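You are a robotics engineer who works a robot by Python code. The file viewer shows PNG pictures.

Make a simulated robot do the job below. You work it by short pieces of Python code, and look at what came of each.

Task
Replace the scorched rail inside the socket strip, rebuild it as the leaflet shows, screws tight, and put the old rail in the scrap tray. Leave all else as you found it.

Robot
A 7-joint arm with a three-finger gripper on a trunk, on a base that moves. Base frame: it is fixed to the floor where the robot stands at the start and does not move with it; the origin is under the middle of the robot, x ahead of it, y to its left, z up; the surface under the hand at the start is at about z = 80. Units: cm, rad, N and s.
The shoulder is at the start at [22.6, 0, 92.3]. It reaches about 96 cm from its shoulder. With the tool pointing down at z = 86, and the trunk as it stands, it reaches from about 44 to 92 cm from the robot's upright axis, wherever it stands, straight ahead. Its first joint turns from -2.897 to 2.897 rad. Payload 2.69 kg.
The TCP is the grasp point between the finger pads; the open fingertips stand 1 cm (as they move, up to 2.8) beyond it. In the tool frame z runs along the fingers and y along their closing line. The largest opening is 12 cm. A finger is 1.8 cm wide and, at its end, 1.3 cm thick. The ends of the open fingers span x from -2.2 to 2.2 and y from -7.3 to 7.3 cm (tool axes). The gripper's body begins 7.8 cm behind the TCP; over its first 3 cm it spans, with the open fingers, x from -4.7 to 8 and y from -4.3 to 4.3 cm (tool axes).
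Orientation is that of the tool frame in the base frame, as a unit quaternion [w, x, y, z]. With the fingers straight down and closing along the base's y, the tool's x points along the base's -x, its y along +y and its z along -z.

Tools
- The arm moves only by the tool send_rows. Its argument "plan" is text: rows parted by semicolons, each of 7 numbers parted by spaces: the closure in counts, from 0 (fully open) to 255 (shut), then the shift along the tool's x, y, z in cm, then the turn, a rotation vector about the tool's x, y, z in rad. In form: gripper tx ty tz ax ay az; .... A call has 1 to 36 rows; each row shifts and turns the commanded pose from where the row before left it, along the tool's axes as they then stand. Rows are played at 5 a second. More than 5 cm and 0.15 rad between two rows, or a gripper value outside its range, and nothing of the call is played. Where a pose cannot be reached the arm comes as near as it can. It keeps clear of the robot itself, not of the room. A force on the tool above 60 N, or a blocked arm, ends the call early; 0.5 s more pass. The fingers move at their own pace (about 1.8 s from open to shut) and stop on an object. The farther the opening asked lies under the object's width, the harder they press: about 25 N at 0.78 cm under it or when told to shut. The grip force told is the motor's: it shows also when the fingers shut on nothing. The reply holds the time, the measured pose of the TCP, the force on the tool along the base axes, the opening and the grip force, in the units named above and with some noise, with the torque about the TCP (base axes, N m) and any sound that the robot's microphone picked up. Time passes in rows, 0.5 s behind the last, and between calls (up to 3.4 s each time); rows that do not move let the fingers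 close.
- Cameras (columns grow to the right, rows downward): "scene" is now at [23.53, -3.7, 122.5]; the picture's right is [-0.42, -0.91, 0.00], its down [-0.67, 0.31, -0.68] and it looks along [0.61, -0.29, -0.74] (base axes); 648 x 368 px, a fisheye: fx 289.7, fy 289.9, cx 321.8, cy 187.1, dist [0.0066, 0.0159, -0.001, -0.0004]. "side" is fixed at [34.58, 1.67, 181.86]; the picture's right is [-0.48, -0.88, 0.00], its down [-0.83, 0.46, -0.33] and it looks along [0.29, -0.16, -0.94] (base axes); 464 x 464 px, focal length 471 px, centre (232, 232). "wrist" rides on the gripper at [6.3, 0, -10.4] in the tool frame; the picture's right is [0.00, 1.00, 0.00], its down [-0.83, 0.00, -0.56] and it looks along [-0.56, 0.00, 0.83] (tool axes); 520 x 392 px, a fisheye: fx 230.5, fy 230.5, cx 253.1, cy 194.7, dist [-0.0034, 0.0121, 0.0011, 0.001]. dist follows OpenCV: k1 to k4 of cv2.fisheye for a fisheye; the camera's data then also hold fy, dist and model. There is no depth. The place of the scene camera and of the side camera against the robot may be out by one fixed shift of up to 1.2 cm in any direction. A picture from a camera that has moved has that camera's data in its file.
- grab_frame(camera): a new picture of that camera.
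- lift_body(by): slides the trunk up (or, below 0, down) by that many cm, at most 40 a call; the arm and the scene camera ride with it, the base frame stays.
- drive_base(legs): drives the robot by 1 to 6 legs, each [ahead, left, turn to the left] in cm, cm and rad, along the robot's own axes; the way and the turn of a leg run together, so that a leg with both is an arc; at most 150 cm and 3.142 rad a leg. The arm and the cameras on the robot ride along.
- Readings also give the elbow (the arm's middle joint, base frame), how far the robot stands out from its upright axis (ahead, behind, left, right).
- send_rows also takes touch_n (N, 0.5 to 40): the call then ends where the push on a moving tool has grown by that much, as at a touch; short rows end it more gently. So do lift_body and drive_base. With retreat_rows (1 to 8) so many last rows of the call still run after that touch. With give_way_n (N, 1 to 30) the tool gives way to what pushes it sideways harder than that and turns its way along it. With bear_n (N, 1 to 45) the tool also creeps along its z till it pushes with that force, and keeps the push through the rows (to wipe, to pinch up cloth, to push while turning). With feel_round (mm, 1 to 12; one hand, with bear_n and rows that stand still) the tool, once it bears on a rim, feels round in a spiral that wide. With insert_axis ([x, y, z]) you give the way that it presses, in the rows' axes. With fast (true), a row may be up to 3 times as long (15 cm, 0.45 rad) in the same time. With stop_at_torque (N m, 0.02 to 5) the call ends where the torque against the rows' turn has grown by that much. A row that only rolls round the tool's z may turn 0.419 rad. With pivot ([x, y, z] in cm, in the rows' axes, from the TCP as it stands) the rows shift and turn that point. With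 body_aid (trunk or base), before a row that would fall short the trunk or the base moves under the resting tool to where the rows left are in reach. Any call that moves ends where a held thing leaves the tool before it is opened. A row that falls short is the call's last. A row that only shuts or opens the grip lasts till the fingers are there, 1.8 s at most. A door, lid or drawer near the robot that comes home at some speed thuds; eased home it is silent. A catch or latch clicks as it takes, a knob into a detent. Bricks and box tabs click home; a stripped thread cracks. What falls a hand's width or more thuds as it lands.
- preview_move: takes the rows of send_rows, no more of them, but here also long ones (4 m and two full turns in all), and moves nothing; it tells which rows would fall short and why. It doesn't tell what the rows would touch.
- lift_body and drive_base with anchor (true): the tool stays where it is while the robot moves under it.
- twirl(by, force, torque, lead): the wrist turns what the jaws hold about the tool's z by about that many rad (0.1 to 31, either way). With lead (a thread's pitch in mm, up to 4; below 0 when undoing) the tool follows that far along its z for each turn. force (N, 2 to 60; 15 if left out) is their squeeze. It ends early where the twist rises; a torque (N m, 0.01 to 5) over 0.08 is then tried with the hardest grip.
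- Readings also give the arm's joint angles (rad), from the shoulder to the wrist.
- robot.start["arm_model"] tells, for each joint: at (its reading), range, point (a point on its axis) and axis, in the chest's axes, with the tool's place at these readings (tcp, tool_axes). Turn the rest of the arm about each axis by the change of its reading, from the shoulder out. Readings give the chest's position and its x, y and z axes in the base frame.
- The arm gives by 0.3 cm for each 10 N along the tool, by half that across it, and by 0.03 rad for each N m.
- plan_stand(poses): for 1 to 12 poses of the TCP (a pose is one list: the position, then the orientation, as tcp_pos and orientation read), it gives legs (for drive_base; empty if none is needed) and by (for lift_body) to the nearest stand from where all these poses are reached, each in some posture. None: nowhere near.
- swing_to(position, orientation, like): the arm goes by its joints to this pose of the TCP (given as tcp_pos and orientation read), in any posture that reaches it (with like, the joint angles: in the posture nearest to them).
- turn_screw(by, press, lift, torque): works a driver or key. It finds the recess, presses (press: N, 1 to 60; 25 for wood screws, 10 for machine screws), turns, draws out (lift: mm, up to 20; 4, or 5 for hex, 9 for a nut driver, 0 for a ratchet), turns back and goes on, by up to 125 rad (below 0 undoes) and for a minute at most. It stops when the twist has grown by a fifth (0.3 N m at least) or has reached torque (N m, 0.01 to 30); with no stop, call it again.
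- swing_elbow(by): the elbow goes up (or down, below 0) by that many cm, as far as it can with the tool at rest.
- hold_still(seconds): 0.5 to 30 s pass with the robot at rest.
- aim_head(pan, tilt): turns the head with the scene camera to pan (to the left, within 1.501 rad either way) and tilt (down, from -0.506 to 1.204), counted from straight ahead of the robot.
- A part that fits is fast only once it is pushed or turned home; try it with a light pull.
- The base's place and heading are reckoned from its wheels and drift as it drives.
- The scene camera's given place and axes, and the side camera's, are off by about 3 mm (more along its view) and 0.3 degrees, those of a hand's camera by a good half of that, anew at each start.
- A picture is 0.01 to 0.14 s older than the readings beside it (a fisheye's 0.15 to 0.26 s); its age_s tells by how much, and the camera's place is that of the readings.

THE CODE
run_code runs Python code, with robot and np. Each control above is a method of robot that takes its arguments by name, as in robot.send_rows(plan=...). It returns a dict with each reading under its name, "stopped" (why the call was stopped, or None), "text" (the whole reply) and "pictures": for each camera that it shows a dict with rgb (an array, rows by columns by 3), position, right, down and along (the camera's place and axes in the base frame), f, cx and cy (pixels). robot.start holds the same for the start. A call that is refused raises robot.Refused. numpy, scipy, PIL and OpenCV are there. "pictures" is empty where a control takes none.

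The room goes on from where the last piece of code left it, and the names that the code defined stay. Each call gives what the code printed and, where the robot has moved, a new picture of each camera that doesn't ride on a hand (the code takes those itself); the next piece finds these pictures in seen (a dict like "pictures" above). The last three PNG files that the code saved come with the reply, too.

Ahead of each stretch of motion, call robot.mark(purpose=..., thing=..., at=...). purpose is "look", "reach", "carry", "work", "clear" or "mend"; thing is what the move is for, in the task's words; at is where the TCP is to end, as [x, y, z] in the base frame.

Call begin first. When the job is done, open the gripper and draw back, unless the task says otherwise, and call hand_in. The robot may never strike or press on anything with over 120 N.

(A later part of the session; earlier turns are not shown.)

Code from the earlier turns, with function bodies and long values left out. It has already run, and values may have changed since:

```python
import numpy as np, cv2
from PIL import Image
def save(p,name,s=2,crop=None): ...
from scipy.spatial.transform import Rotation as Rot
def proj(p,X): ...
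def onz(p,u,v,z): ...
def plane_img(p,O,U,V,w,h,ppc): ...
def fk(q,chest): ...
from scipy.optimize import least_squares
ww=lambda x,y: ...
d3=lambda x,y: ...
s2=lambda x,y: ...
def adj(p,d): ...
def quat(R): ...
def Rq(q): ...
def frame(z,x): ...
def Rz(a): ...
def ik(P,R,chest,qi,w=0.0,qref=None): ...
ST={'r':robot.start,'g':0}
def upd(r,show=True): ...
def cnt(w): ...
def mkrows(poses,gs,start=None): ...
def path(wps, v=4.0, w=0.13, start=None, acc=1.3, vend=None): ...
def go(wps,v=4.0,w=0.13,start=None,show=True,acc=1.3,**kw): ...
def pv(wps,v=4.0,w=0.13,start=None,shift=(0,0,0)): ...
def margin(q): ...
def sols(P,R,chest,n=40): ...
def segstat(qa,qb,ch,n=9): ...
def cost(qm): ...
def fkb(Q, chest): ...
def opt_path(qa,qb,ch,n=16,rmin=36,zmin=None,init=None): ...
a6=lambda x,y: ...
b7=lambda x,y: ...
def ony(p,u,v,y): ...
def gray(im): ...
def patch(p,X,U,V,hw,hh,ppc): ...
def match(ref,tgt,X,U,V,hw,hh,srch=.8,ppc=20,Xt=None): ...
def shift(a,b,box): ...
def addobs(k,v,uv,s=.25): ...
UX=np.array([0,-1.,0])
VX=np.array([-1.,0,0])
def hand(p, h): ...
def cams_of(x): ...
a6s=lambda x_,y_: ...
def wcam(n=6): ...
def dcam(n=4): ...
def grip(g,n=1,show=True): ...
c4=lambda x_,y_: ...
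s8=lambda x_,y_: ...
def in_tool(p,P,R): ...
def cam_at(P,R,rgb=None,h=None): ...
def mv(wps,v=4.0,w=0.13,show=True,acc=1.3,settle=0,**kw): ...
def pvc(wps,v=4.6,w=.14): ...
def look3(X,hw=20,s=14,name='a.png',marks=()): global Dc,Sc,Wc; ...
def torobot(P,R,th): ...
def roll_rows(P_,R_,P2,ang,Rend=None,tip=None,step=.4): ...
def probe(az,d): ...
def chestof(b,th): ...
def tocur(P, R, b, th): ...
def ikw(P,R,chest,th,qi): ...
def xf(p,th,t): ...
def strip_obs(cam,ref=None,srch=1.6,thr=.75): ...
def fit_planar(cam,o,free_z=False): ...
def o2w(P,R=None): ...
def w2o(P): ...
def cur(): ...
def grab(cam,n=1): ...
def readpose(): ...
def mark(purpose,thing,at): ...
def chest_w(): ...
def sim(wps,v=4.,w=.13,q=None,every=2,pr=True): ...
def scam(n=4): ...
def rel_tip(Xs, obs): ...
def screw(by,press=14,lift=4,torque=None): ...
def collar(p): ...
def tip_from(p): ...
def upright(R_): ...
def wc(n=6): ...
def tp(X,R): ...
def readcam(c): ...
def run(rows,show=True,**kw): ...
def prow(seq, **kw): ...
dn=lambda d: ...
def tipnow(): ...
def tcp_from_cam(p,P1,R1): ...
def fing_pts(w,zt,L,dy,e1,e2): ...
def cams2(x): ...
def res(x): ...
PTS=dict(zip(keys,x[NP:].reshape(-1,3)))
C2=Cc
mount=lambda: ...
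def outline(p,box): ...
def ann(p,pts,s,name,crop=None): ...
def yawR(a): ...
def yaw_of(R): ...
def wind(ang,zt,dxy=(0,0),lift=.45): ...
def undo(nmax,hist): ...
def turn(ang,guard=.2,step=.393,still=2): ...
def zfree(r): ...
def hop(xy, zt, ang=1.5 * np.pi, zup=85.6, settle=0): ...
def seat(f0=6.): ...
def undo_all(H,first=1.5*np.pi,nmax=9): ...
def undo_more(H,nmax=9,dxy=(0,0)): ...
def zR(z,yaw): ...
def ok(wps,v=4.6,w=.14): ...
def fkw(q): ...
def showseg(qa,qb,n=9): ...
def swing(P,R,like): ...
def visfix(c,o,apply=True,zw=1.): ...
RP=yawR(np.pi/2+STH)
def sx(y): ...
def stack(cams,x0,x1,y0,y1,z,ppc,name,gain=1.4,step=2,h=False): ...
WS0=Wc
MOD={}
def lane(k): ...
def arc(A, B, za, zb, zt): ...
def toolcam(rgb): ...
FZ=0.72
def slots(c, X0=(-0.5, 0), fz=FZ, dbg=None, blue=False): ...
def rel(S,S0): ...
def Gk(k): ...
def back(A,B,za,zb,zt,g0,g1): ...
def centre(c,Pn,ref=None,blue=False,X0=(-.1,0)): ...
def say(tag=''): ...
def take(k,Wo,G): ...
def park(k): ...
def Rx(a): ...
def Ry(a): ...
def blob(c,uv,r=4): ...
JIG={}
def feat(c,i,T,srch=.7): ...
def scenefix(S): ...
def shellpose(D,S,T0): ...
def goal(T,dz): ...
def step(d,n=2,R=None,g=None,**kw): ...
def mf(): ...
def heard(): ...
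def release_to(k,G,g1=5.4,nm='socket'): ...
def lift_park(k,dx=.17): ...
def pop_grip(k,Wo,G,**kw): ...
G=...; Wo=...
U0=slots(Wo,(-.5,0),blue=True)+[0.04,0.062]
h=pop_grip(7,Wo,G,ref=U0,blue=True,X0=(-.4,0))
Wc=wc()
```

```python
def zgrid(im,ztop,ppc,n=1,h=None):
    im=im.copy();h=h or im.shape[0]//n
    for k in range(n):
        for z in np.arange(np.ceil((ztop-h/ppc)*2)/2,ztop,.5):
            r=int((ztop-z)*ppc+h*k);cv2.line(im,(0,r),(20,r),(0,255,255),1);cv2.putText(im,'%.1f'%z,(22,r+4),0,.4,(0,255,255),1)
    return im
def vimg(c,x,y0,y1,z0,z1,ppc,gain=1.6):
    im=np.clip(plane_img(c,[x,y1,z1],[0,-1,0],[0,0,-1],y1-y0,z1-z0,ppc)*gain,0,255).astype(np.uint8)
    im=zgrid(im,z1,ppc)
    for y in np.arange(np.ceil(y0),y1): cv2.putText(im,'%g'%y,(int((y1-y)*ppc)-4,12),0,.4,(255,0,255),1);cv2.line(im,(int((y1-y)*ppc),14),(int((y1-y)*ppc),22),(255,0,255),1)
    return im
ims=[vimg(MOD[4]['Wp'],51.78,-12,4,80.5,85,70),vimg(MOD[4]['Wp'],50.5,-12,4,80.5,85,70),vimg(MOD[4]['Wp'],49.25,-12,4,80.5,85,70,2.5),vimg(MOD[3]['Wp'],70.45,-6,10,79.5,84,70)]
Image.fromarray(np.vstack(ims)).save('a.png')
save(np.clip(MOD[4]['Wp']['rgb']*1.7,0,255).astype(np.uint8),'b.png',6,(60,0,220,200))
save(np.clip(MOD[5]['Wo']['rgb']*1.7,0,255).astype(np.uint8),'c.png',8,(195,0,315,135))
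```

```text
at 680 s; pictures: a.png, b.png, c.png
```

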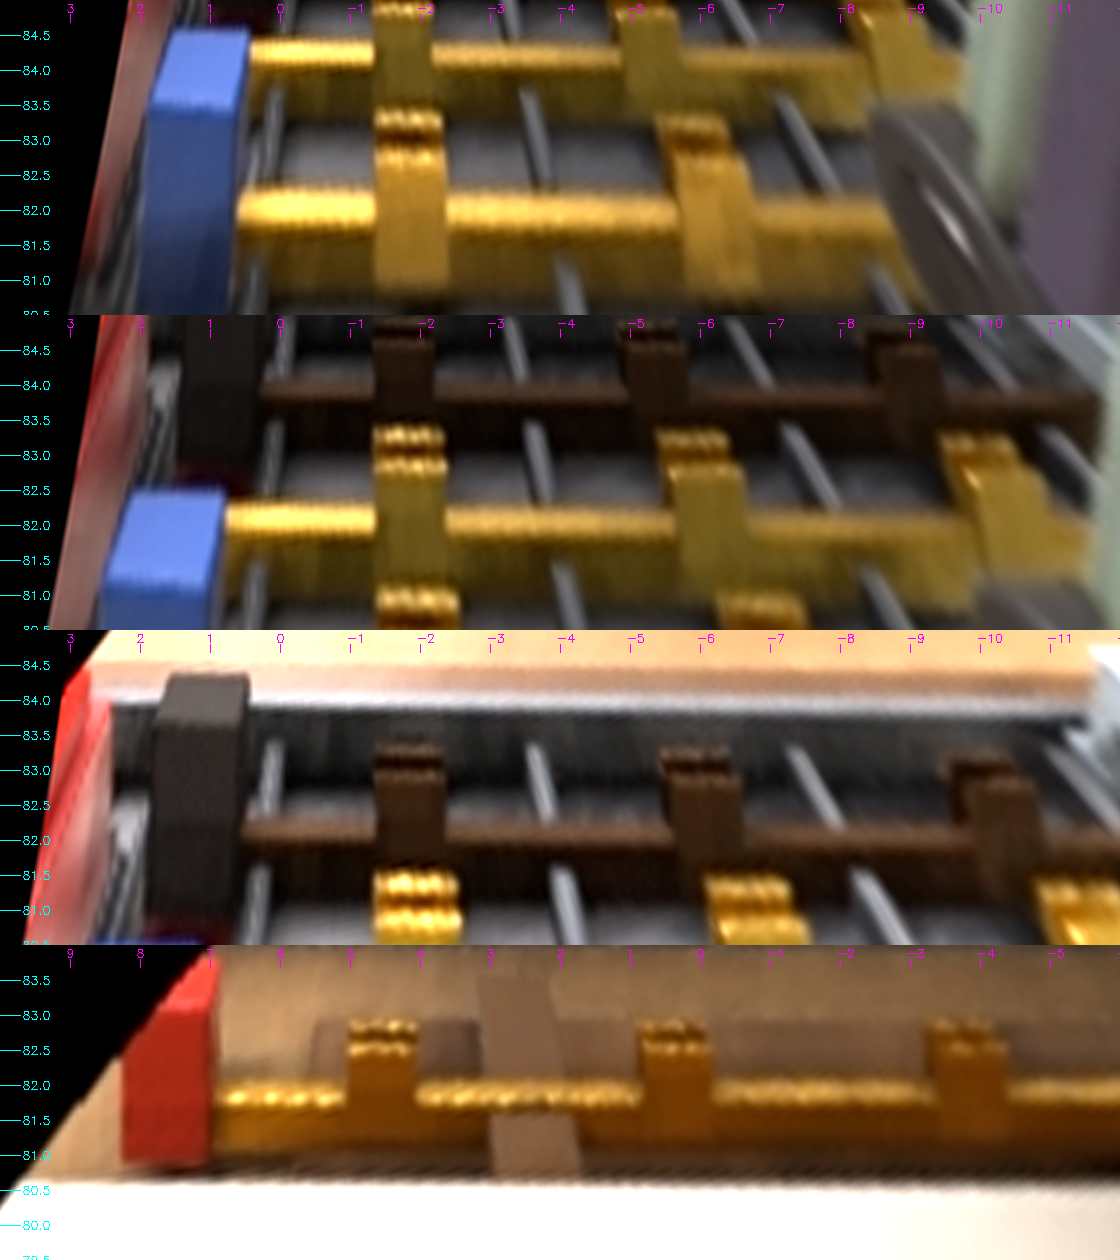

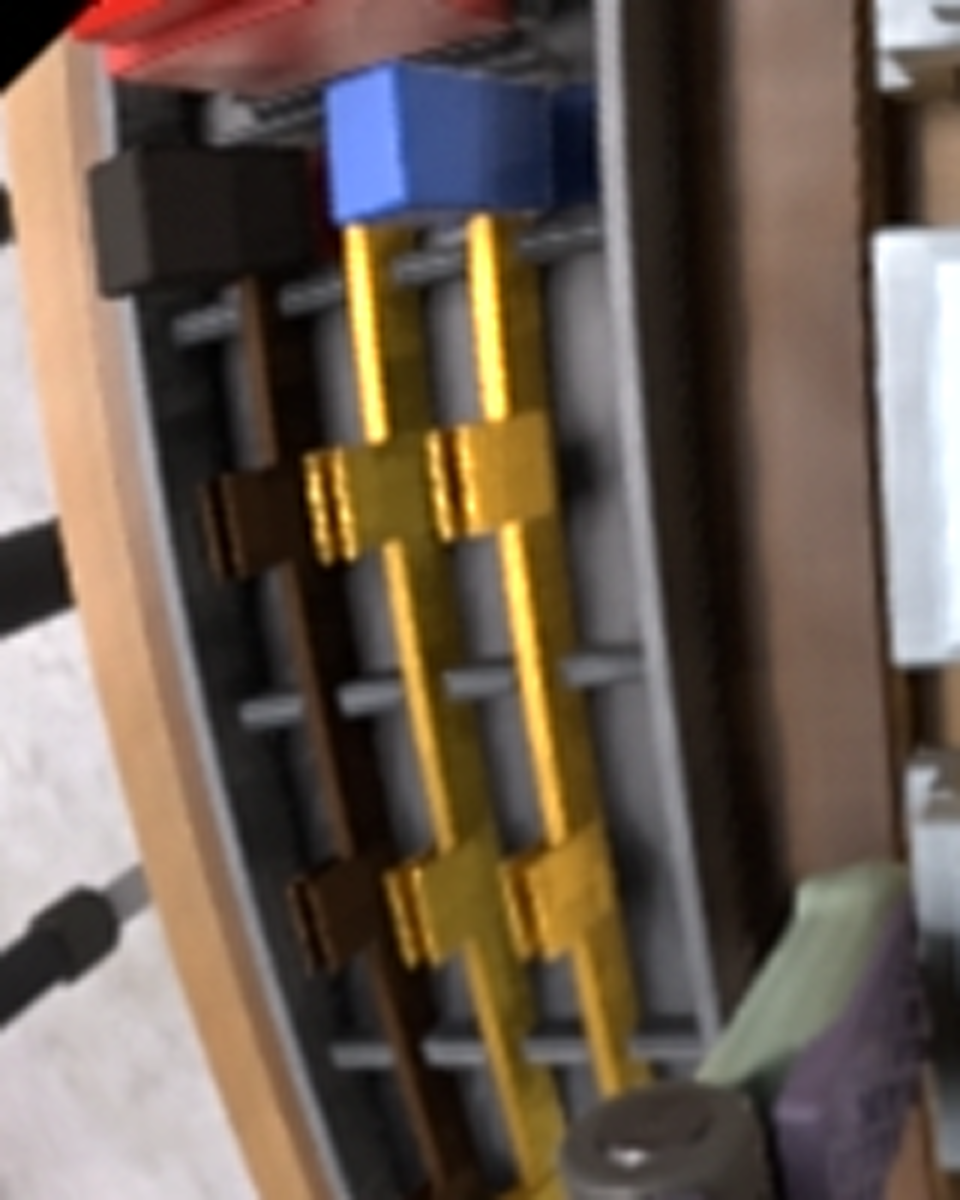

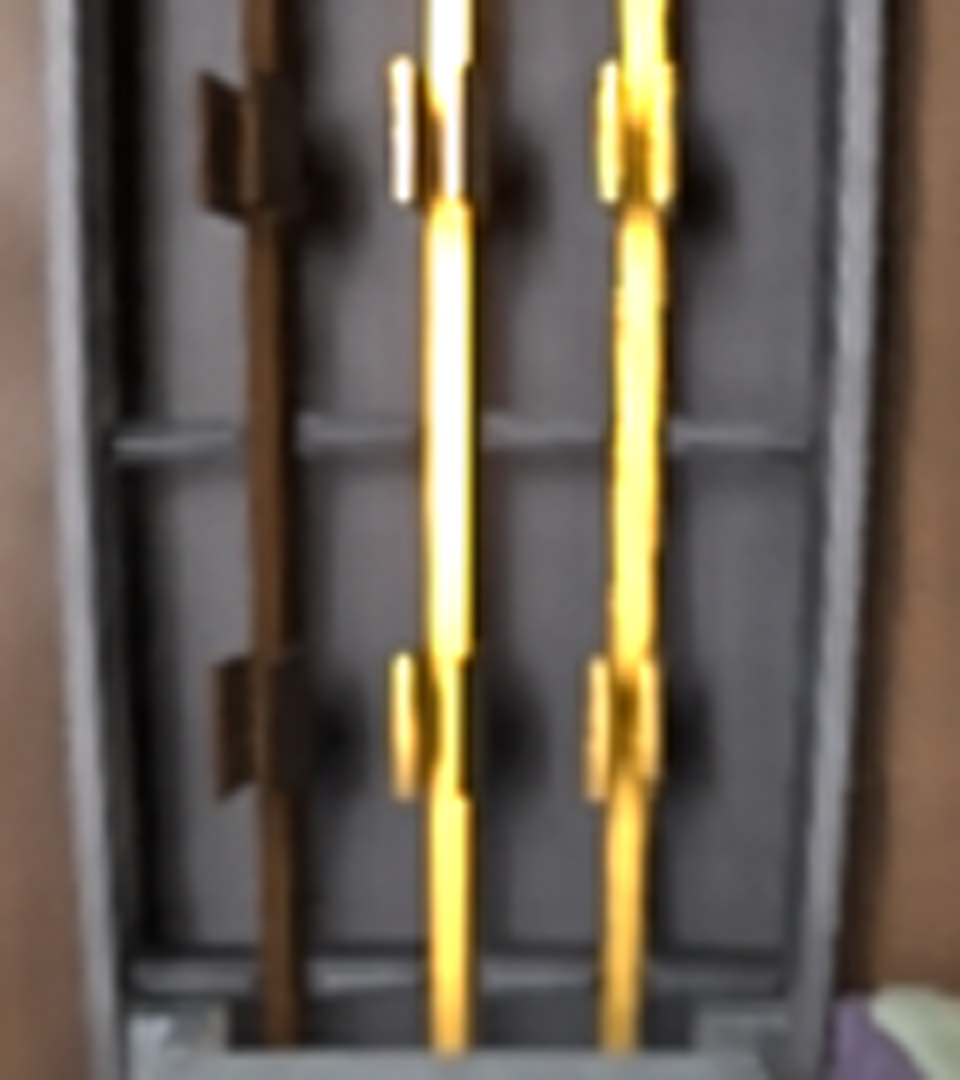

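```python
t=toolcam(MOD[7]['Wp']['rgb']);t2=toolcam(MOD[3]['Wr']['rgb'])
def timg(t,x,y0,y1,z0,z1,ppc=70,gain=1.6):
    im=np.clip(plane_img(t,[x,y0,z0],[0,1,0],[0,0,1],y1-y0,z1-z0,ppc)*gain,0,255).astype(np.uint8).copy()
    for y in np.arange(np.ceil(y0),y1):
        for z in np.arange(np.ceil(z0),z1): cv2.drawMarker(im,(int((y-y0)*ppc),int((z-z0)*ppc)),(0,255,255),cv2.MARKER_CROSS,7,1)
        cv2.putText(im,'%g'%y,(int((y-y0)*ppc)-4,12),0,.4,(255,0,255),1)
    for z in np.arange(np.ceil(z0),z1): cv2.putText(im,'%g'%z,(2,int((z-z0)*ppc)+4),0,.4,(255,0,255),1)
    return im
Image.fromarray(np.hstack([timg(t2,.9,-6,-1,-3.5,3.6,100),timg(t2,2.2,1,6,-3.5,3.6,100)])).save('a.png')
print(robot.start['arm_model'])
print(ST['r']['joint angles'])
```

```text
{'at': [-0.68417, 2.01673, 0.91961, 1.81636, 0.91577, 2.00992, 1.70571], 'range': [[-2.86234, 2.86234], [-1.15192, 2.16421], [-2.56563, 2.56563], [0.03491, 2.56563], [-2.86234, 2.86234], [-2.00713, 2.00713], [-3.00197, 3.00197]], 'point': [[10.0, 0.0, 10.0], [10.0, 0.0, 0.0], [17.55, 6.16, 4.66], [36.23, 17.77, 17.45], [40.27, 8.72, 24.3], [43.24, -13.23, 34.72], [43.24, -13.23, 27.72]], 'axis': [[0.0, 0.0, -1.0], [0.6321, -0.7749, 0.0], [0.6992, 0.5703, 0.4312], [0.6489, -0.253, -0.7176], [0.1211, -0.8967, 0.4257], [0.991, 0.1339, 0.0], [0.0001, -0.0005, -1.0]], 'slides': [False, False, False, False, False, False, False], 'tcp': [43.24, -13.24, 11.18], 'tool_axes': [[-1.0, 0.0006, -0.0001], [0.0006, 1.0, -0.0005], [0.0001, -0.0005, -1.0]]}
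[0.316, 1.712, -1.518, 2.173, -1.422, 1.539, -0.515]
at 680 s; pictures: a.png
```

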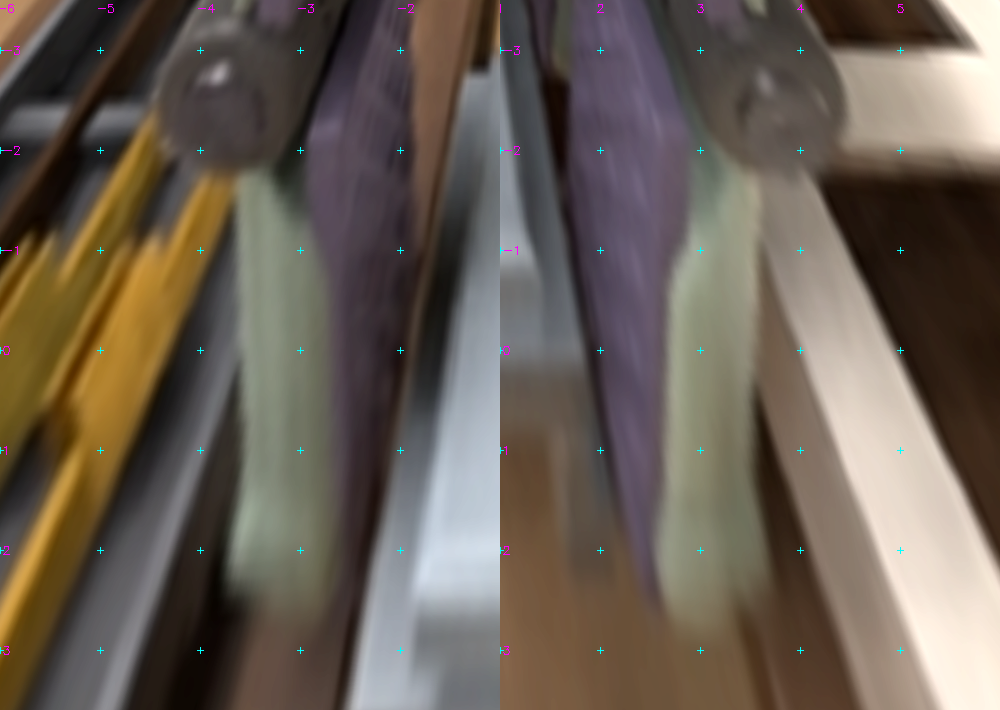

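```python
RF=Rz(np.pi)@RP
c_,th=chest_w()
RNG=np.array(robot.start['arm_model']['range'])
def ik_fix(P,R,q0,j,val):
    Z=Rz(-th);Pt=Z@(np.array(P)-c_);Rt=Z@R;idx=[i for i in range(7) if i!=j]
    def full(x):
        q=np.zeros(7);q[idx]=x;q[j]=val;return q
    def f(x):
        o=fk(full(x),np.zeros(3));return np.r_[(o[0]-Pt)/10,Rot.from_matrix(o[1]@Rt.T).as_rotvec()]
    s=least_squares(f,np.array(q0)[idx]);q=full(s.x);E=Rz(th)@fk(q,np.zeros(3))[2][3]+c_
    return q,np.abs(s.fun).max(),E
q0=np.array([-0.3,1.85,-1.5,2.2,-1.3,1.45,3.2])
for nm,P in dict(tag=[49.2,.3,85.4],tagup=[49.2,.3,92],spare=[70.45,6.8,84.6],scrap=[85,-30.5,86]).items():
    print(nm);q=q0.copy()
    for v in (-1.9,-1.7,-1.5,-1.3,-1.1,-.9,-.7):
        q,e,E=ik_fix(P,RF,q,2,v);print('  ',q.round(2),'e %.3f'%e,E.round(0))
```

```text
tag
   [-3.72  3.34 -1.9   2.59 -2.52  0.07  3.96] e 0.000 [ 33. -18. 136.]
   [-3.55  3.39 -1.7   2.59 -2.66  0.1   4.09] e 0.000 [ 35. -20. 135.]
   [-3.38  3.46 -1.5   2.59 -2.82  0.15  4.23] e 0.000 [ 37. -23. 134.]
   [-3.24  3.59 -1.3   2.59 -3.01  0.25  4.39] e 0.000 [ 40. -26. 132.]
   [-3.12  3.8  -1.1   2.59 -3.23  0.43  4.56] e 0.000 [ 44. -30. 127.]
   [-3.06  4.12 -0.9   2.59 -3.47  0.72  4.72] e 0.000 [ 49. -35. 118.]
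   [-3.08  4.52 -0.7   2.59 -3.68  1.12  4.8 ] e 0.000 [ 52. -36. 105.]
tagup
   [-3.71  3.18 -1.9   2.55 -2.36  0.24  3.82] e 0.000 [ 28. -19. 138.]
   [-3.53  3.21 -1.7   2.55 -2.43  0.25  3.89] e 0.000 [ 29. -20. 138.]
   [-3.36  3.26 -1.5   2.55 -2.52  0.27  3.97] e 0.000 [ 31. -22. 137.]
   [-3.2   3.34 -1.3   2.55 -2.65  0.3   4.09] e 0.000 [ 33. -24. 136.]
   [-3.07  3.49 -1.1   2.54 -2.84  0.38  4.26] e 0.000 [ 36. -28. 134.]
   [-3.    3.76 -0.9   2.54 -3.11  0.57  4.49] e 0.000 [ 42. -32. 129.]
   [-3.03  4.15 -0.7   2.54 -3.38  0.91  4.7 ] e 0.000 [ 48. -36. 118.]
spare
   [-3.74  3.84 -1.9   1.77  0.47 -1.57  0.72] e 0.000 [ 47. -15. 125.]
   [-3.63  3.9  -1.7   1.77  0.28 -1.63  0.82] e 0.000 [ 48. -18. 123.]
   [-3.53  3.99 -1.5   1.77  0.09 -1.71  0.92] e 0.000 [ 50. -20. 121.]
   [-3.45  4.1  -1.3   1.77 -0.1  -1.82  1.01] e 0.000 [ 52. -23. 118.]
   [-3.39  4.24 -1.1   1.77 -0.29 -1.95  1.07] e 0.000 [ 53. -24. 113.]
   [-3.37  4.4  -0.9   1.77 -0.49 -2.11  1.11] e 0.000 [ 54. -25. 108.]
   [-3.38  4.57 -0.7   1.77 -0.69 -2.27  1.12] e 0.000 [ 54. -25. 103.]
scrap
   [-0.52  1.09 -1.9   1.31  0.36  1.5   2.69] e 0.000 [ 53. -20.  95.]
   [-0.59  1.14 -1.7   1.31  0.15  1.45  2.62] e 0.000 [ 54. -18.  97.]
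   [-0.66  1.21 -1.5   1.31 -0.06  1.38  2.55] e 0.000 [ 54. -16.  98.]
   [-0.71  1.29 -1.3   1.31 -0.27  1.29  2.51] e 0.000 [ 54. -15. 101.]
   [-0.74  1.38 -1.1   1.31 -0.47  1.2   2.48] e 0.000 [ 53. -14. 103.]
   [-0.76  1.48 -0.9   1.31 -0.67  1.1   2.47] e 0.000 [ 53. -13. 106.]
   [-0.75  1.58 -0.7   1.31 -0.87  1.    2.48] e 0.000 [ 53. -14. 109.]
at 680 s; pictures: none, as the robot has not moved
```

```python
q0=np.array(robot.start['arm_model']['at'])
print(fkw(np.array(ST['r']['joint angles']),*chest_w())[0] if False else (Rz(th)@fk(np.array(ST['r']['joint angles']),np.zeros(3))[0]+c_),ST['C'][0])
qs=np.array([-0.3,1.85,-1.5,2.2,-1.3,1.45,3.2])
for nm,P in dict(tag=[49.2,.3,85.4],tagup=[49.2,.3,92],spare=[70.45,6.8,84.6],scrap=[85,-30.5,86]).items():
    print(nm);q=qs.copy()
    for v in (-1.9,-1.7,-1.5,-1.3,-1.1,-.9,-.7):
        q,e,E=ik_fix(P,RF,q,2,v);print('  ',q.round(2),'e %.3f'%e,E.round(0))
```

```text
[ 57.618 -22.988  84.321] [ 57.82  -22.7    84.203]
tag
   [-0.4   2.41 -1.9   2.21 -0.93  0.9   3.  ] e 0.000 [ 42. -29. 130.]
   [-0.32  2.14 -1.7   2.21 -1.16  1.15  3.17] e 0.000 [ 47. -33. 122.]
   [-0.31  1.75 -1.5   2.21 -1.38  1.52  3.29] e 0.000 [ 51. -36. 110.]
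   [-0.37  1.37 -1.3   2.21 -1.58  1.91  3.32] e 0.000 [ 52. -34.  97.]
   [-0.49  1.08 -1.1   2.21 -1.75  2.22  3.29] e 0.000 [ 50. -29.  88.]
   [-0.64  0.88 -0.9   2.21 -1.93  2.44  3.2 ] e 0.000 [ 47. -24.  82.]
   [-0.81  0.76 -0.7   2.21 -2.12  2.6   3.07] e 0.000 [ 45. -20.  79.]
tagup
   [-0.36  2.7  -1.9   2.16 -0.54  0.9   2.69] e 0.000 [ 35. -26. 135.]
   [-0.26  2.48 -1.7   2.16 -0.78  1.04  2.9 ] e 0.000 [ 39. -31. 132.]
   [-0.25  2.13 -1.5   2.16 -1.06  1.32  3.13] e 0.000 [ 46. -35. 123.]
   [-0.33  1.72 -1.3   2.16 -1.3   1.71  3.29] e 0.000 [ 51. -35. 110.]
   [-0.46  1.38 -1.1   2.16 -1.47  2.07  3.36] e 0.000 [ 53. -31.  98.]
   [-0.62  1.14 -0.9   2.16 -1.62  2.35  3.37] e 0.000 [ 52. -26.  90.]
   [-0.79  0.99 -0.7   2.16 -1.76  2.56  3.33] e 0.000 [ 50. -20.  86.]
spare
   [-0.65  1.93 -1.9   1.39 -1.14  1.34  2.7 ] e 0.000 [ 52. -24. 115.]
   [-0.62  1.78 -1.7   1.39 -1.34  1.48  2.75] e 0.000 [ 54. -25. 110.]
   [-0.61  1.61 -1.5   1.39 -1.54  1.65  2.77] e 0.000 [ 54. -25. 105.]
   [-0.64  1.45 -1.3   1.39 -1.74  1.81  2.76] e 0.000 [ 54. -24. 100.]
   [-0.7   1.31 -1.1   1.39 -1.94  1.96  2.71] e 0.000 [ 54. -23.  96.]
   [-0.78  1.19 -0.9   1.39 -2.15  2.09  2.64] e 0.000 [ 52. -20.  92.]
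   [-0.88  1.09 -0.7   1.39 -2.36  2.19  2.54] e 0.000 [ 51. -17.  89.]
scrap
   [-0.24  1.83 -1.9   0.93 -1.16  1.48  1.87] e 0.000 [ 50. -38. 112.]
   [-0.21  1.74 -1.7   0.93 -1.36  1.57  1.9 ] e 0.000 [ 50. -39. 109.]
   [-0.21  1.64 -1.5   0.93 -1.56  1.67  1.91] e 0.000 [ 50. -39. 106.]
   [-0.23  1.54 -1.3   0.93 -1.76  1.77  1.9 ] e 0.000 [ 50. -39. 103.]
   [-0.26  1.45 -1.1   0.93 -1.97  1.86  1.87] e 0.000 [ 51. -38. 101.]
   [-0.32  1.37 -0.9   0.93 -2.17  1.94  1.82] e 0.000 [ 51. -36.  98.]
   [-0.38  1.3  -0.7   0.93 -2.38  2.01  1.76] e 0.000 [ 52. -34.  96.]
at 680 s; pictures: none, as the robot has not moved
```

```python
def sweep(P,R,c,h,fam=-1,zmin=93):
    global c_,th
    c_,th=c,h;out=[]
    q=np.array([-0.3,1.85,-1.5,2.2,-1.3,1.45,3.2]) if fam<0 else np.array([-2.6,1.85,1.5,2.2,1.3,1.45,1.0])
    for rng in (np.arange(1.5,2.5,.05),np.arange(1.5,0.0,-.05)):
        qq=q.copy()
        for v in rng:
            qq,e,E=ik_fix(P,R,qq,2,fam*v)
            if e<1e-3 and np.all(qq[:6]>RNG[:6,0]+.03) and np.all(qq[:6]<RNG[:6,1]-.03) and E[2]>zmin: out.append((qq.copy(),E))
    return out
cw,hw_=chest_w();RFt=Rz(.04)@RF
Pt=[49.3,.3,85.4]
def best(o): 
    if not o: return None
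    q,E=min(o,key=lambda a:a[0][6]);return q.round(2),E.round(0)
for dz in (0,-8,-16,-24):
    print('dz',dz,best(sweep(Pt,RFt,cw+[0,0,dz],hw_)))
print('left family');o=sweep(Pt,RFt,cw,hw_,1)
for q,E in o[::3]: print(q.round(2),E.round(0))
B=np.r_[cw[:2]-12.4*np.array([np.cos(hw_),np.sin(hw_)]),cw[2]]
for back_,dh in ((5,0),(8,0),(12,0),(0,-.2),(0,-.4),(0,.4),(0,.7)):
    h=hw_+dh;c=B+np.r_[-back_*np.array([np.cos(hw_),np.sin(hw_)])+12.4*np.array([np.cos(h),np.sin(h)]),0]
    sh=c[:2]+10*np.array([np.cos(h),np.sin(h)])
    print('back',back_,'turn',dh,best(sweep(Pt,RFt,c,h)),'scrap dist %.1f'%np.linalg.norm(sh-[84,-31]))
c_,th=chest_w()
```

```text
dz 0 (array([-0.32,  2.13, -1.7 ,  2.21, -1.16,  1.15,  3.13]), array([ 47., -33., 122.]))
dz -8 (array([-0.25,  2.1 , -1.45,  2.14, -1.06,  1.38,  3.1 ]), array([ 46., -35., 114.]))
dz -16 (array([-0.24,  2.08, -1.25,  2.03, -0.98,  1.6 ,  3.1 ]), array([ 46., -36., 106.]))
dz -24 None
left family
[-2.54  1.75  1.5   2.21  1.38  1.52  1.06] [ 16.  13. 110.]
[-2.54  2.04  1.65  2.21  1.22  1.24  1.14] [ 16.  10. 120.]
[-2.54  1.65  1.45  2.21  1.44  1.62  1.05] [ 16.  14. 107.]
[-2.48  1.37  1.3   2.21  1.58  1.91  1.03] [18. 13. 97.]
back 5 turn 0 (array([-0.21,  2.11, -1.7 ,  2.17, -1.17,  1.18,  3.  ]), array([ 43., -33., 121.])) scrap dist 70.4
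back 8 turn 0 (array([-0.15,  2.08, -1.7 ,  2.14, -1.19,  1.2 ,  2.92]), array([ 40., -33., 121.])) scrap dist 72.8
back 12 turn 0 (array([-0.1 ,  2.12, -1.75,  2.09, -1.15,  1.17,  2.78]), array([ 36., -31., 122.])) scrap dist 76.2
back 0 turn -0.2 (array([-0.61,  2.1 , -1.75,  2.06, -1.16,  1.19,  3.07]), array([ 45., -34., 121.])) scrap dist 69.5
back 0 turn -0.4 (array([-0.91,  2.13, -1.85,  1.9 , -1.09,  1.17,  2.96]), array([ 41., -33., 122.])) scrap dist 73.4
back 0 turn 0.4 (array([ 0.36,  2.08, -1.55,  2.46, -1.22,  1.19,  3.17]), array([ 48., -34., 121.])) scrap dist 62.9
back 0 turn 0.7 None scrap dist 63.3
at 680 s; pictures: none, as the robot has not moved
```

```python
for back_,dh in ((8,0),(8,-.1),(8,-.2),(10,0),(10,-.1)):
    h=hw_+dh;c=B+np.r_[-back_*np.array([np.cos(hw_),np.sin(hw_)])+12.4*np.array([np.cos(h),np.sin(h)]),0]
    sh=c[:2]+10*np.array([np.cos(h),np.sin(h)])
    o=sweep(Pt,RFt,c,h);o.sort(key=lambda a:a[0][1])
    print('back',back_,'turn',dh,[(round(q[1],2),round(q[6],2)) for q,E in o[::2]],'scrap dist %.1f %.1f'%(np.linalg.norm(sh-[84,-31]),np.linalg.norm(sh-[84,-57])))
c_,th=chest_w()
Dv=dcam(8)
stack([Dv],70,96,-64,-18,82.3,24,'a.png',gain=1.2)
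print([k for k in C2])
stack([C2['S0'],C2['S5']],70,96,-64,-18,82.3,20,'b.png',gain=1.4)
```

```text
back 8 turn 0 [(np.float64(1.37), np.float64(3.04)), (np.float64(1.54), np.float64(3.04)), (np.float64(1.73), np.float64(3.02)), (np.float64(1.82), np.float64(3.0)), (np.float64(2.0), np.float64(2.95))] scrap dist 72.8 82.1
back 8 turn -0.1 [(np.float64(1.31), np.float64(3.01)), (np.float64(1.46), np.float64(3.02)), (np.float64(1.62), np.float64(3.01)), (np.float64(1.71), np.float64(3.0)), (np.float64(1.88), np.float64(2.97)), (np.float64(2.04), np.float64(2.92))] scrap dist 74.2 82.8
back 8 turn -0.2 [(np.float64(1.32), np.float64(2.98)), (np.float64(1.46), np.float64(2.99)), (np.float64(1.61), np.float64(2.98)), (np.float64(1.69), np.float64(2.97)), (np.float64(1.84), np.float64(2.95)), (np.float64(1.99), np.float64(2.9)), (np.float64(2.12), np.float64(2.85))] scrap dist 75.8 83.9
back 10 turn 0 [(np.float64(1.37), np.float64(2.98)), (np.float64(1.54), np.float64(2.98)), (np.float64(1.72), np.float64(2.96)), (np.float64(1.81), np.float64(2.94)), (np.float64(1.99), np.float64(2.9))] scrap dist 74.5 84.0
back 10 turn -0.1 [(np.float64(1.31), np.float64(2.96)), (np.float64(1.46), np.float64(2.96)), (np.float64(1.62), np.float64(2.96)), (np.float64(1.7), np.float64(2.95)), (np.float64(1.87), np.float64(2.91)), (np.float64(2.02), np.float64(2.87))] scrap dist 75.8 84.8
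['W0', 'W2', 'W5', 'V0', 'V2', 'V3', 'V6', 'S0', 'S5', 'D']
at 680 s; pictures: a.png, b.png
```

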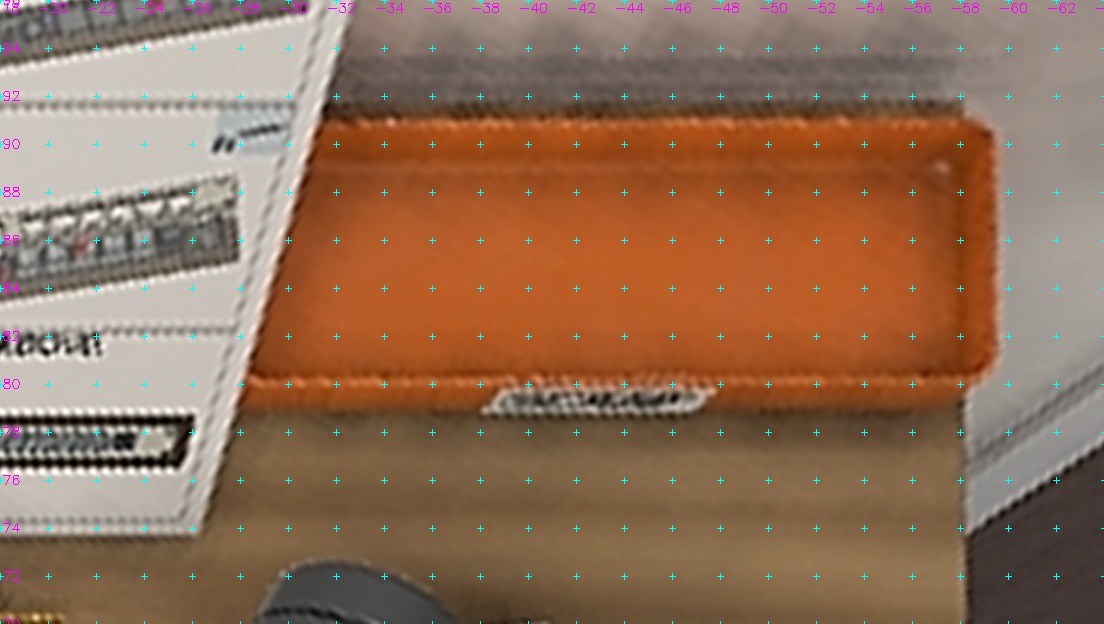

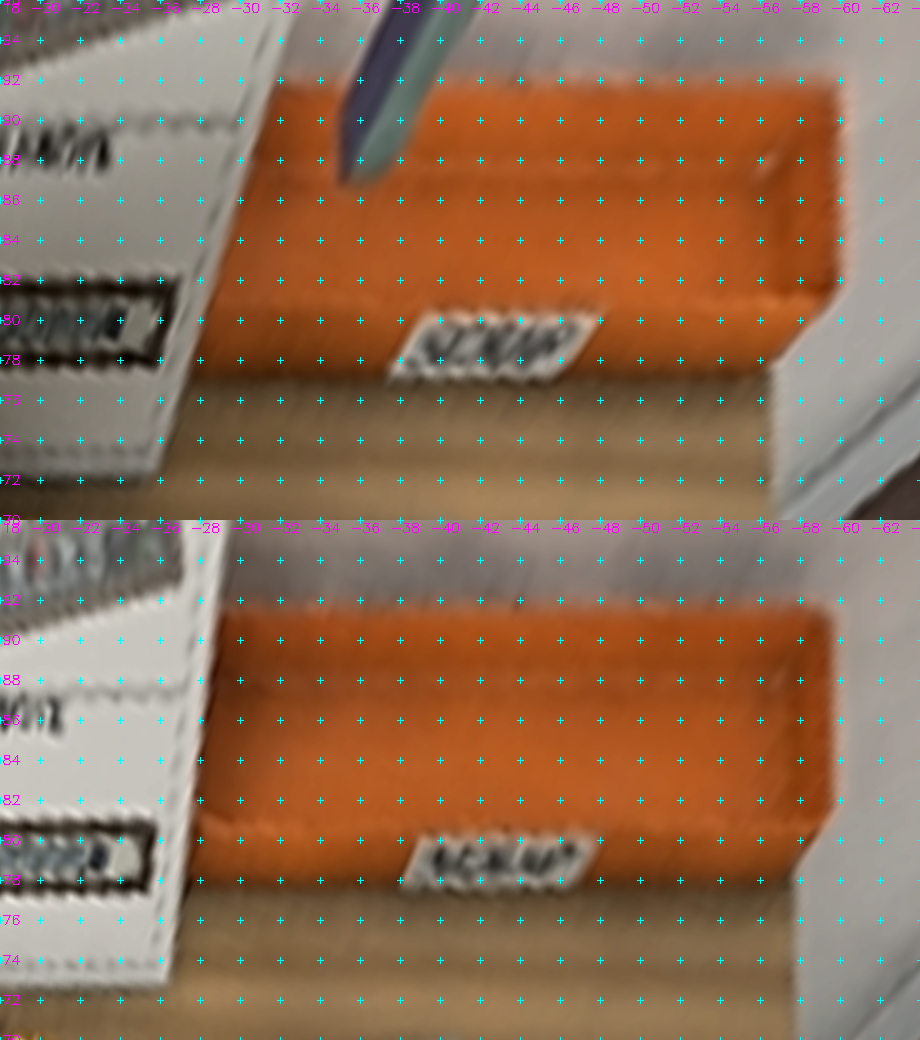

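```python
RS=Rx(0.25)@Ry(-0.35)@RF   # top of the hand toward -y and -x
print('tool z at tray',RS[:,2].round(2))
def stand(a,l,dh=0):
    u=np.array([np.cos(hw_),np.sin(hw_)]);v=np.array([-u[1],u[0]]);h=hw_+dh
    return B+np.r_[a*u+l*v+12.4*np.array([np.cos(h),np.sin(h)]),0],h
def rng7(o): 
    if not o: return None
    o=[a for a in o if 1.5<a[0][1]<2.05] or o;v=[a[0][6] for a in o];return (round(min(v),2),round(max(v),2),'q4 %.2f'%o[0][0][3])
for a,l in ((-11,0),(-11,3),(-12,3),(-12,5),(-13,2)):
    c,h=stand(a,l)
    print(a,l,'tag',rng7(sweep(Pt,RFt,c,h)),'tag lean',rng7(sweep(Pt,Ry(-.1)@RFt,c,h)),'tray',rng7(sweep([83.5,-31,84],RS,c,h)),'spare',rng7(sweep([70.45,6.8,84.6],RF,c,h)))
    print('      screws',rng7(sweep([48.85,-29.6,101.6],RF,c,h)),rng7(sweep([48.64,9.95,101.6],RF,c,h)),rng7(sweep([52.4,9.95,103],RF,c,h)))
c_,th=chest_w()
```

```text
tool z at tray [ 0.34  0.23 -0.91]
-11 0 tag (np.float64(2.87), np.float64(2.95), 'q4 2.11') tag lean (np.float64(2.95), np.float64(3.0), 'q4 2.18') tray (np.float64(1.39), np.float64(1.68), 'q4 0.84') spare (np.float64(2.35), np.float64(2.5), 'q4 1.19')
      screws (np.float64(2.14), np.float64(2.25), 'q4 1.94') (np.float64(3.0), np.float64(3.12), 'q4 1.81') (np.float64(2.92), np.float64(3.01), 'q4 1.67')
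-11 3 tag (np.float64(2.86), np.float64(2.97), 'q4 2.20') tag lean (np.float64(2.97), np.float64(3.01), 'q4 2.27') tray (np.float64(1.36), np.float64(1.69), 'q4 0.95') spare (np.float64(2.41), np.float64(2.55), 'q4 1.33')
      screws (np.float64(2.07), np.float64(2.19), 'q4 1.97') (np.float64(3.03), np.float64(3.17), 'q4 1.91') (np.float64(2.95), np.float64(3.04), 'q4 1.77')
-12 3 tag (np.float64(2.84), np.float64(2.94), 'q4 2.18') tag lean (np.float64(2.94), np.float64(2.98), 'q4 2.26') tray (np.float64(1.35), np.float64(1.65), 'q4 0.88') spare (np.float64(2.39), np.float64(2.53), 'q4 1.31')
      screws (np.float64(2.06), np.float64(2.18), 'q4 1.94') (np.float64(3.01), np.float64(3.14), 'q4 1.90') (np.float64(2.93), np.float64(3.02), 'q4 1.76')
-12 5 tag (np.float64(2.86), np.float64(2.94), 'q4 2.24') tag lean (np.float64(2.93), np.float64(2.98), 'q4 2.31') tray (np.float64(1.33), np.float64(1.66), 'q4 0.94') spare (np.float64(2.43), np.float64(2.56), 'q4 1.40')
      screws (np.float64(2.02), np.float64(2.14), 'q4 1.96') (np.float64(3.04), np.float64(3.16), 'q4 1.96') (np.float64(2.93), np.float64(3.06), 'q4 1.83')
-13 2 tag (np.float64(2.81), np.float64(2.9), 'q4 2.14') tag lean (np.float64(2.89), np.float64(2.94), 'q4 2.21') tray (np.float64(1.34), np.float64(1.6), 'q4 0.76') spare (np.float64(2.34), np.float64(2.48), 'q4 1.24')
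      screws (np.float64(2.03), np.float64(2.17), 'q4 1.90') (np.float64(2.99), np.float64(3.11), 'q4 1.86') (np.float64(2.88), np.float64(2.98), 'q4 1.72')
at 680 s; pictures: none, as the robot has not moved
```

```python
P=ST['C'][0]
mark('clear','USB module',P+[0,0,7])
grip(cnt(5.05),1,show=False);MOD[7]['Wr']=wc()
mv([(P+[0,0,3.2],RP),(P+[0,0,7.5],Rz(-.45)@RP,cnt(4.0))],v=3,w=.14,show=False);say()
Rprev=ST['C'][1]
mark('reach','scorched rail',[49.05,.3,85.4])
r=upd(robot.drive_base(legs=[[-13,2,0]]))
ST['C']=readpose();print(ST['C'][0],Rot.from_matrix(ST['C'][1]@Rprev.T).as_rotvec())
```

```text
 t 682.9 P [ 57.79 -22.86  91.68] F [-0.1, 0.5, 0.5] w 3.96 [] None
t 684.5 tcp [50.48, -13.1, 91.7] q [0.0, 0.852, 0.523, -0.001] F [-0.2, 0.3, 1.0] T [-0.03, 0.0, -0.06] w 3.96 gf 0.0 stop: None
    joint angles: [0.33, 1.847, -1.384, 2.124, -1.239, 1.583, -0.103]
    stops so far: 1, the hardest at 64 N
[ 50.255 -11.965  91.768] [-0.002  0.001  0.001]
at 684 s; pictures: scene, side
```

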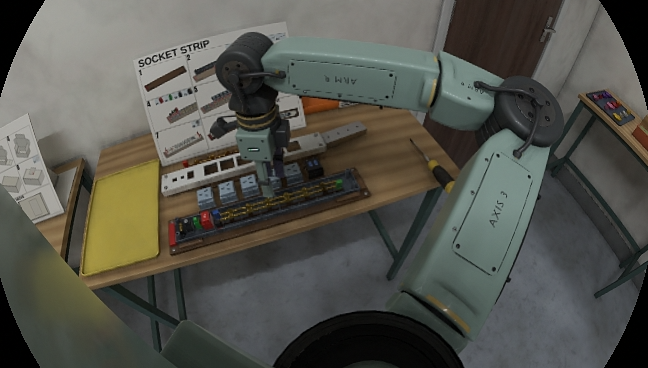

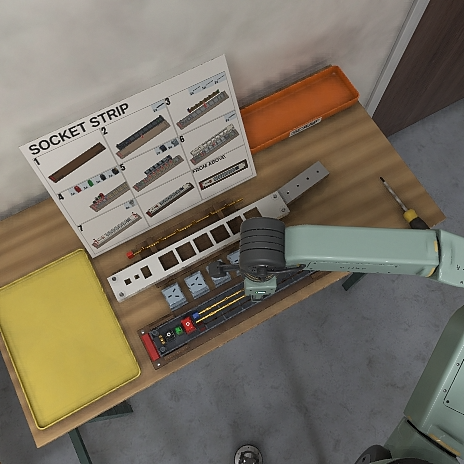

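```python
Wc=wc(8);save(Wc,'a.png',2)
o=[]
for i in (0,1):
    X=PTS['m%d'%i];Y,cc=match(WS0,Wc,X,UX,VX,.5,.5,.9);print(i,None if Y is None else (Y-X).round(2),cc)
    if cc>.7:o.append((X,proj(Wc,Y)))
PK={}
for k in range(2,7):
    M=MOD[k];S=slots(M['Wr'],(-.1,0)).mean(0);P=M['L'];PK[k]=P+RP@np.r_[S,FZ];PK[k][2]=83.47
    ref=cam_at(P,RP,M['Wr']['rgb']);Y,cc=match(ref,Wc,PK[k],UX,VX,1.2,1.2,.9);print(k,PK[k].round(2),None if Y is None else (Y-PK[k]).round(2),cc)
    if cc>.7:o.append((PK[k],proj(Wc,Y)))
for k,X in JIG.items():
    u=proj(Wc,X)
    if 8<u[0]<510 and 8<u[1]<280:
        uv,s=blob(Wc,u,7);print(k,(onz(Wc,*uv,81.0)-X).round(2),s)
visfix(Wc,o,apply=False)
```

```text
0 None 0
1 None 0
2 [57.8   2.99 83.47] None 0
3 [57.81 -2.09 83.47] [ 0.74 -0.45  0.  ] 0.008140715
4 [57.8  -7.36 83.47] [ 0.18 -0.27  0.  ] 0.89516264
5 [ 57.8  -12.68  83.47] [ 0.2  -0.22  0.  ] 0.9262092
6 [ 57.81 -17.73  83.47] [ 0.13 -0.25  0.  ] 0.68836397
jRf [1.73 0.26 0.  ] 8.0
jRn [ 0.15 -0.07  0.  ] 95.0
visual fix [-0.246  0.308  0.176] turn -0.0043 e 0.00 2
at 684 s; pictures: a.png
```

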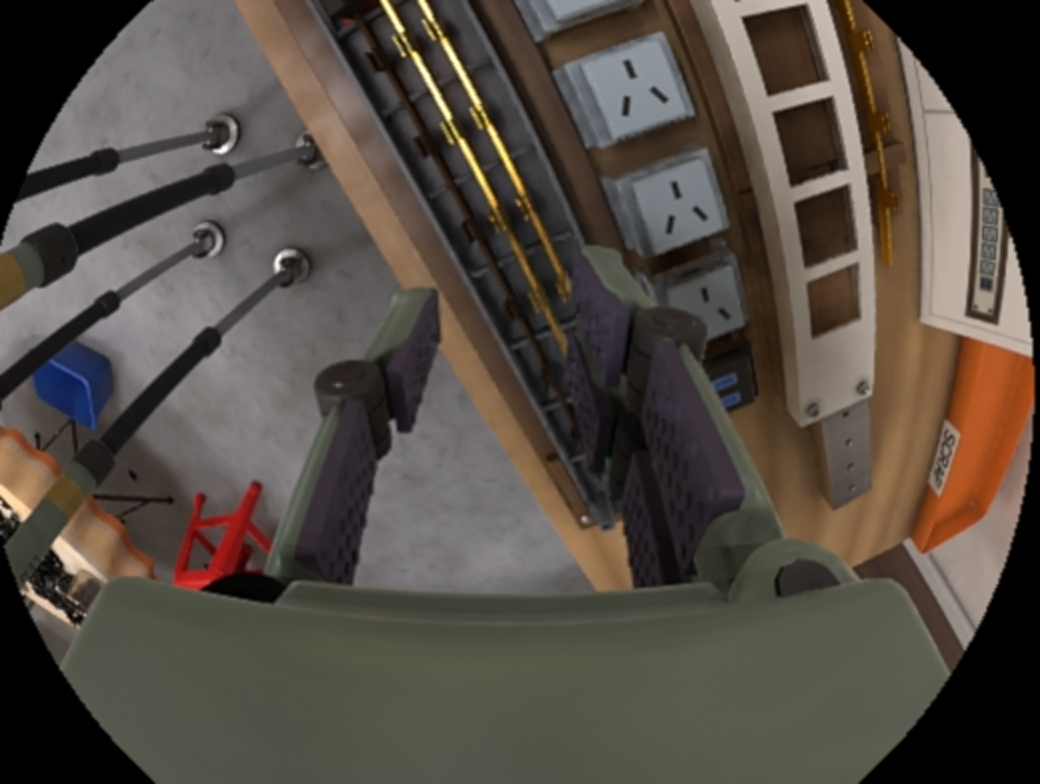

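```python
ST['C']=(ST['C'][0]+[-.19,.24,0],ST['C'][1])
wps=[([49.5,-3.5,91.0],Rz(.6)@RFt,cnt(2.0)),([49.05,.3,88.4],RFt,cnt(1.35))]
if ok(wps):
    mv(wps,v=3,w=.145,settle=3)
Wc=wc(8);save(Wc,'a.png',2)
save(np.clip(Wc['rgb']*1.7,0,255).astype(np.uint8),'b.png',7,(185,70,325,220))
```

```text
t 689.3 tcp [49.51, -1.01, 88.44] q [0.0, 0.715, -0.699, 0.0] F [0.4, -1.0, 0.5] T [0.05, -0.01, 0.01] w 1.5 gf 0.1 stop: None
    mean force: [0.08, -0.2, -0.04]
    joint angles: [0.021, 1.904, -1.513, 2.136, -1.258, 1.442, 2.834]
    joints allow a turn about the tool's z of: [0.175, -5.934]
    stops so far: 1, the hardest at 64 N
    resid [-0.03 -0.28 -0.06] [0.  0.1 2.4]
at 689 s; pictures: scene, side, a.png, b.png
```

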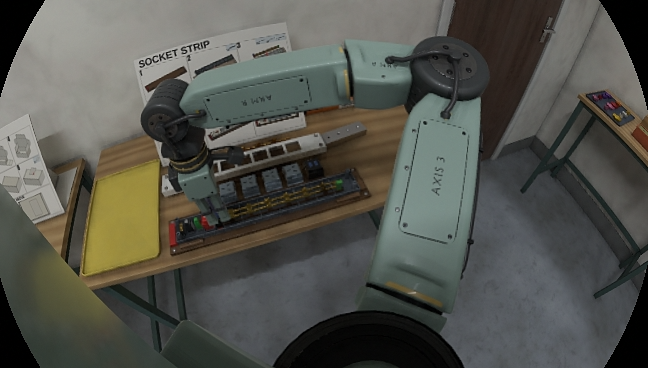

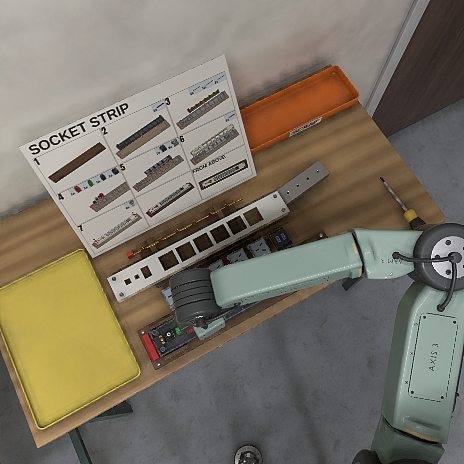

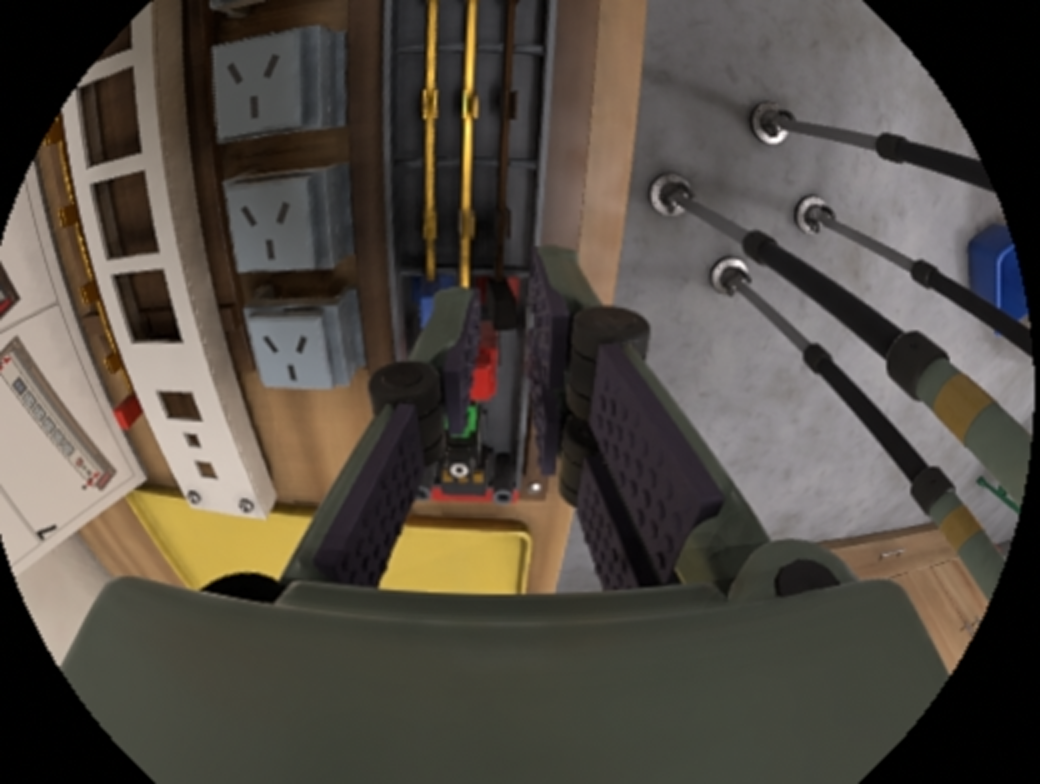

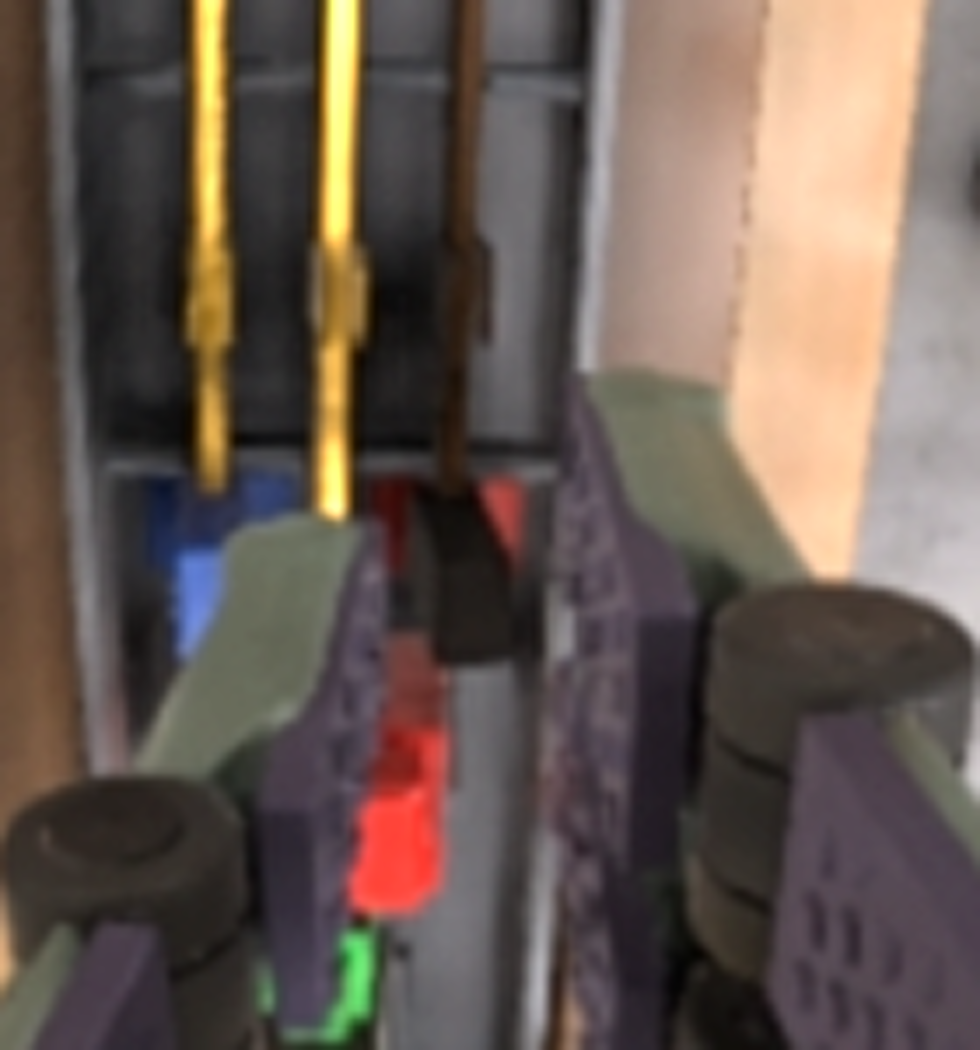

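```python
def obs_static(c,ks=(2,3,4,5,6),sw=(0,1),srch=.8,thr=.72):
    o=[]
    for i in sw:
        X=PTS['m%d'%i];Y,cc=match(WS0,c,X,UX,VX,.5,.5,srch)
        if cc>thr:o.append((X,proj(c,Y)));print('m',i,(Y-X).round(2),round(float(cc),2))
    for k in ks:
        M=MOD[k];ref=cam_at(M['L'],RP,M['Wr']['rgb']);Y,cc=match(ref,c,PK[k],UX,VX,1.2,1.2,srch)
        if cc>thr:o.append((PK[k],proj(c,Y)));print('p',k,(Y-PK[k]).round(2),round(float(cc),2))
    return o
o=obs_static(Wc)
d=visfix(Wc,o,apply=False)
def tplane(c,z,x0,x1,y0,y1,ppc=100,gain=1.8,step=.5):
    t=toolcam(c['rgb'])
    im=np.clip(plane_img(t,[x1,y0,z],[0,1,0],[-1,0,0],y1-y0,x1-x0,ppc)*gain,0,255).astype(np.uint8).copy()
    for y in np.arange(np.ceil(y0/step)*step,y1,step):
        for x in np.arange(np.ceil(x0/step)*step,x1,step): cv2.drawMarker(im,(int((y-y0)*ppc),int((x1-x)*ppc)),(0,255,255),cv2.MARKER_CROSS,5,1)
        if abs(y-round(y))<1e-6: cv2.putText(im,'%g'%y,(int((y-y0)*ppc)-4,12),0,.45,(255,0,255),1)
    for x in np.arange(np.ceil(x0),x1): cv2.putText(im,'%g'%x,(2,int((x1-x)*ppc)+4),0,.45,(255,0,255),1)
    return im
Image.fromarray(np.hstack([tplane(Wc,4.4,-3,4,-4,2),tplane(Wc,2.75,-3,4,-3,3)])).save('a.png')
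Image.fromarray(np.hstack([tplane(Wc,6.35,-3,11,-5,2,70),tplane(Wc,5.3,-3,11,-5,2,70)])).save('b.png')
```

```text
m 0 [0.06 0.66 0.  ] 0.91
p 2 [0.01 0.28 0.  ] 0.87
p 3 [-0.05  0.2   0.  ] 0.86
p 4 [0.02 0.   0.  ] 0.88
visual fix [ 0.164 -0.222 -0.404] turn 0.0159 e 0.72 4
at 689 s; pictures: a.png, b.png
```

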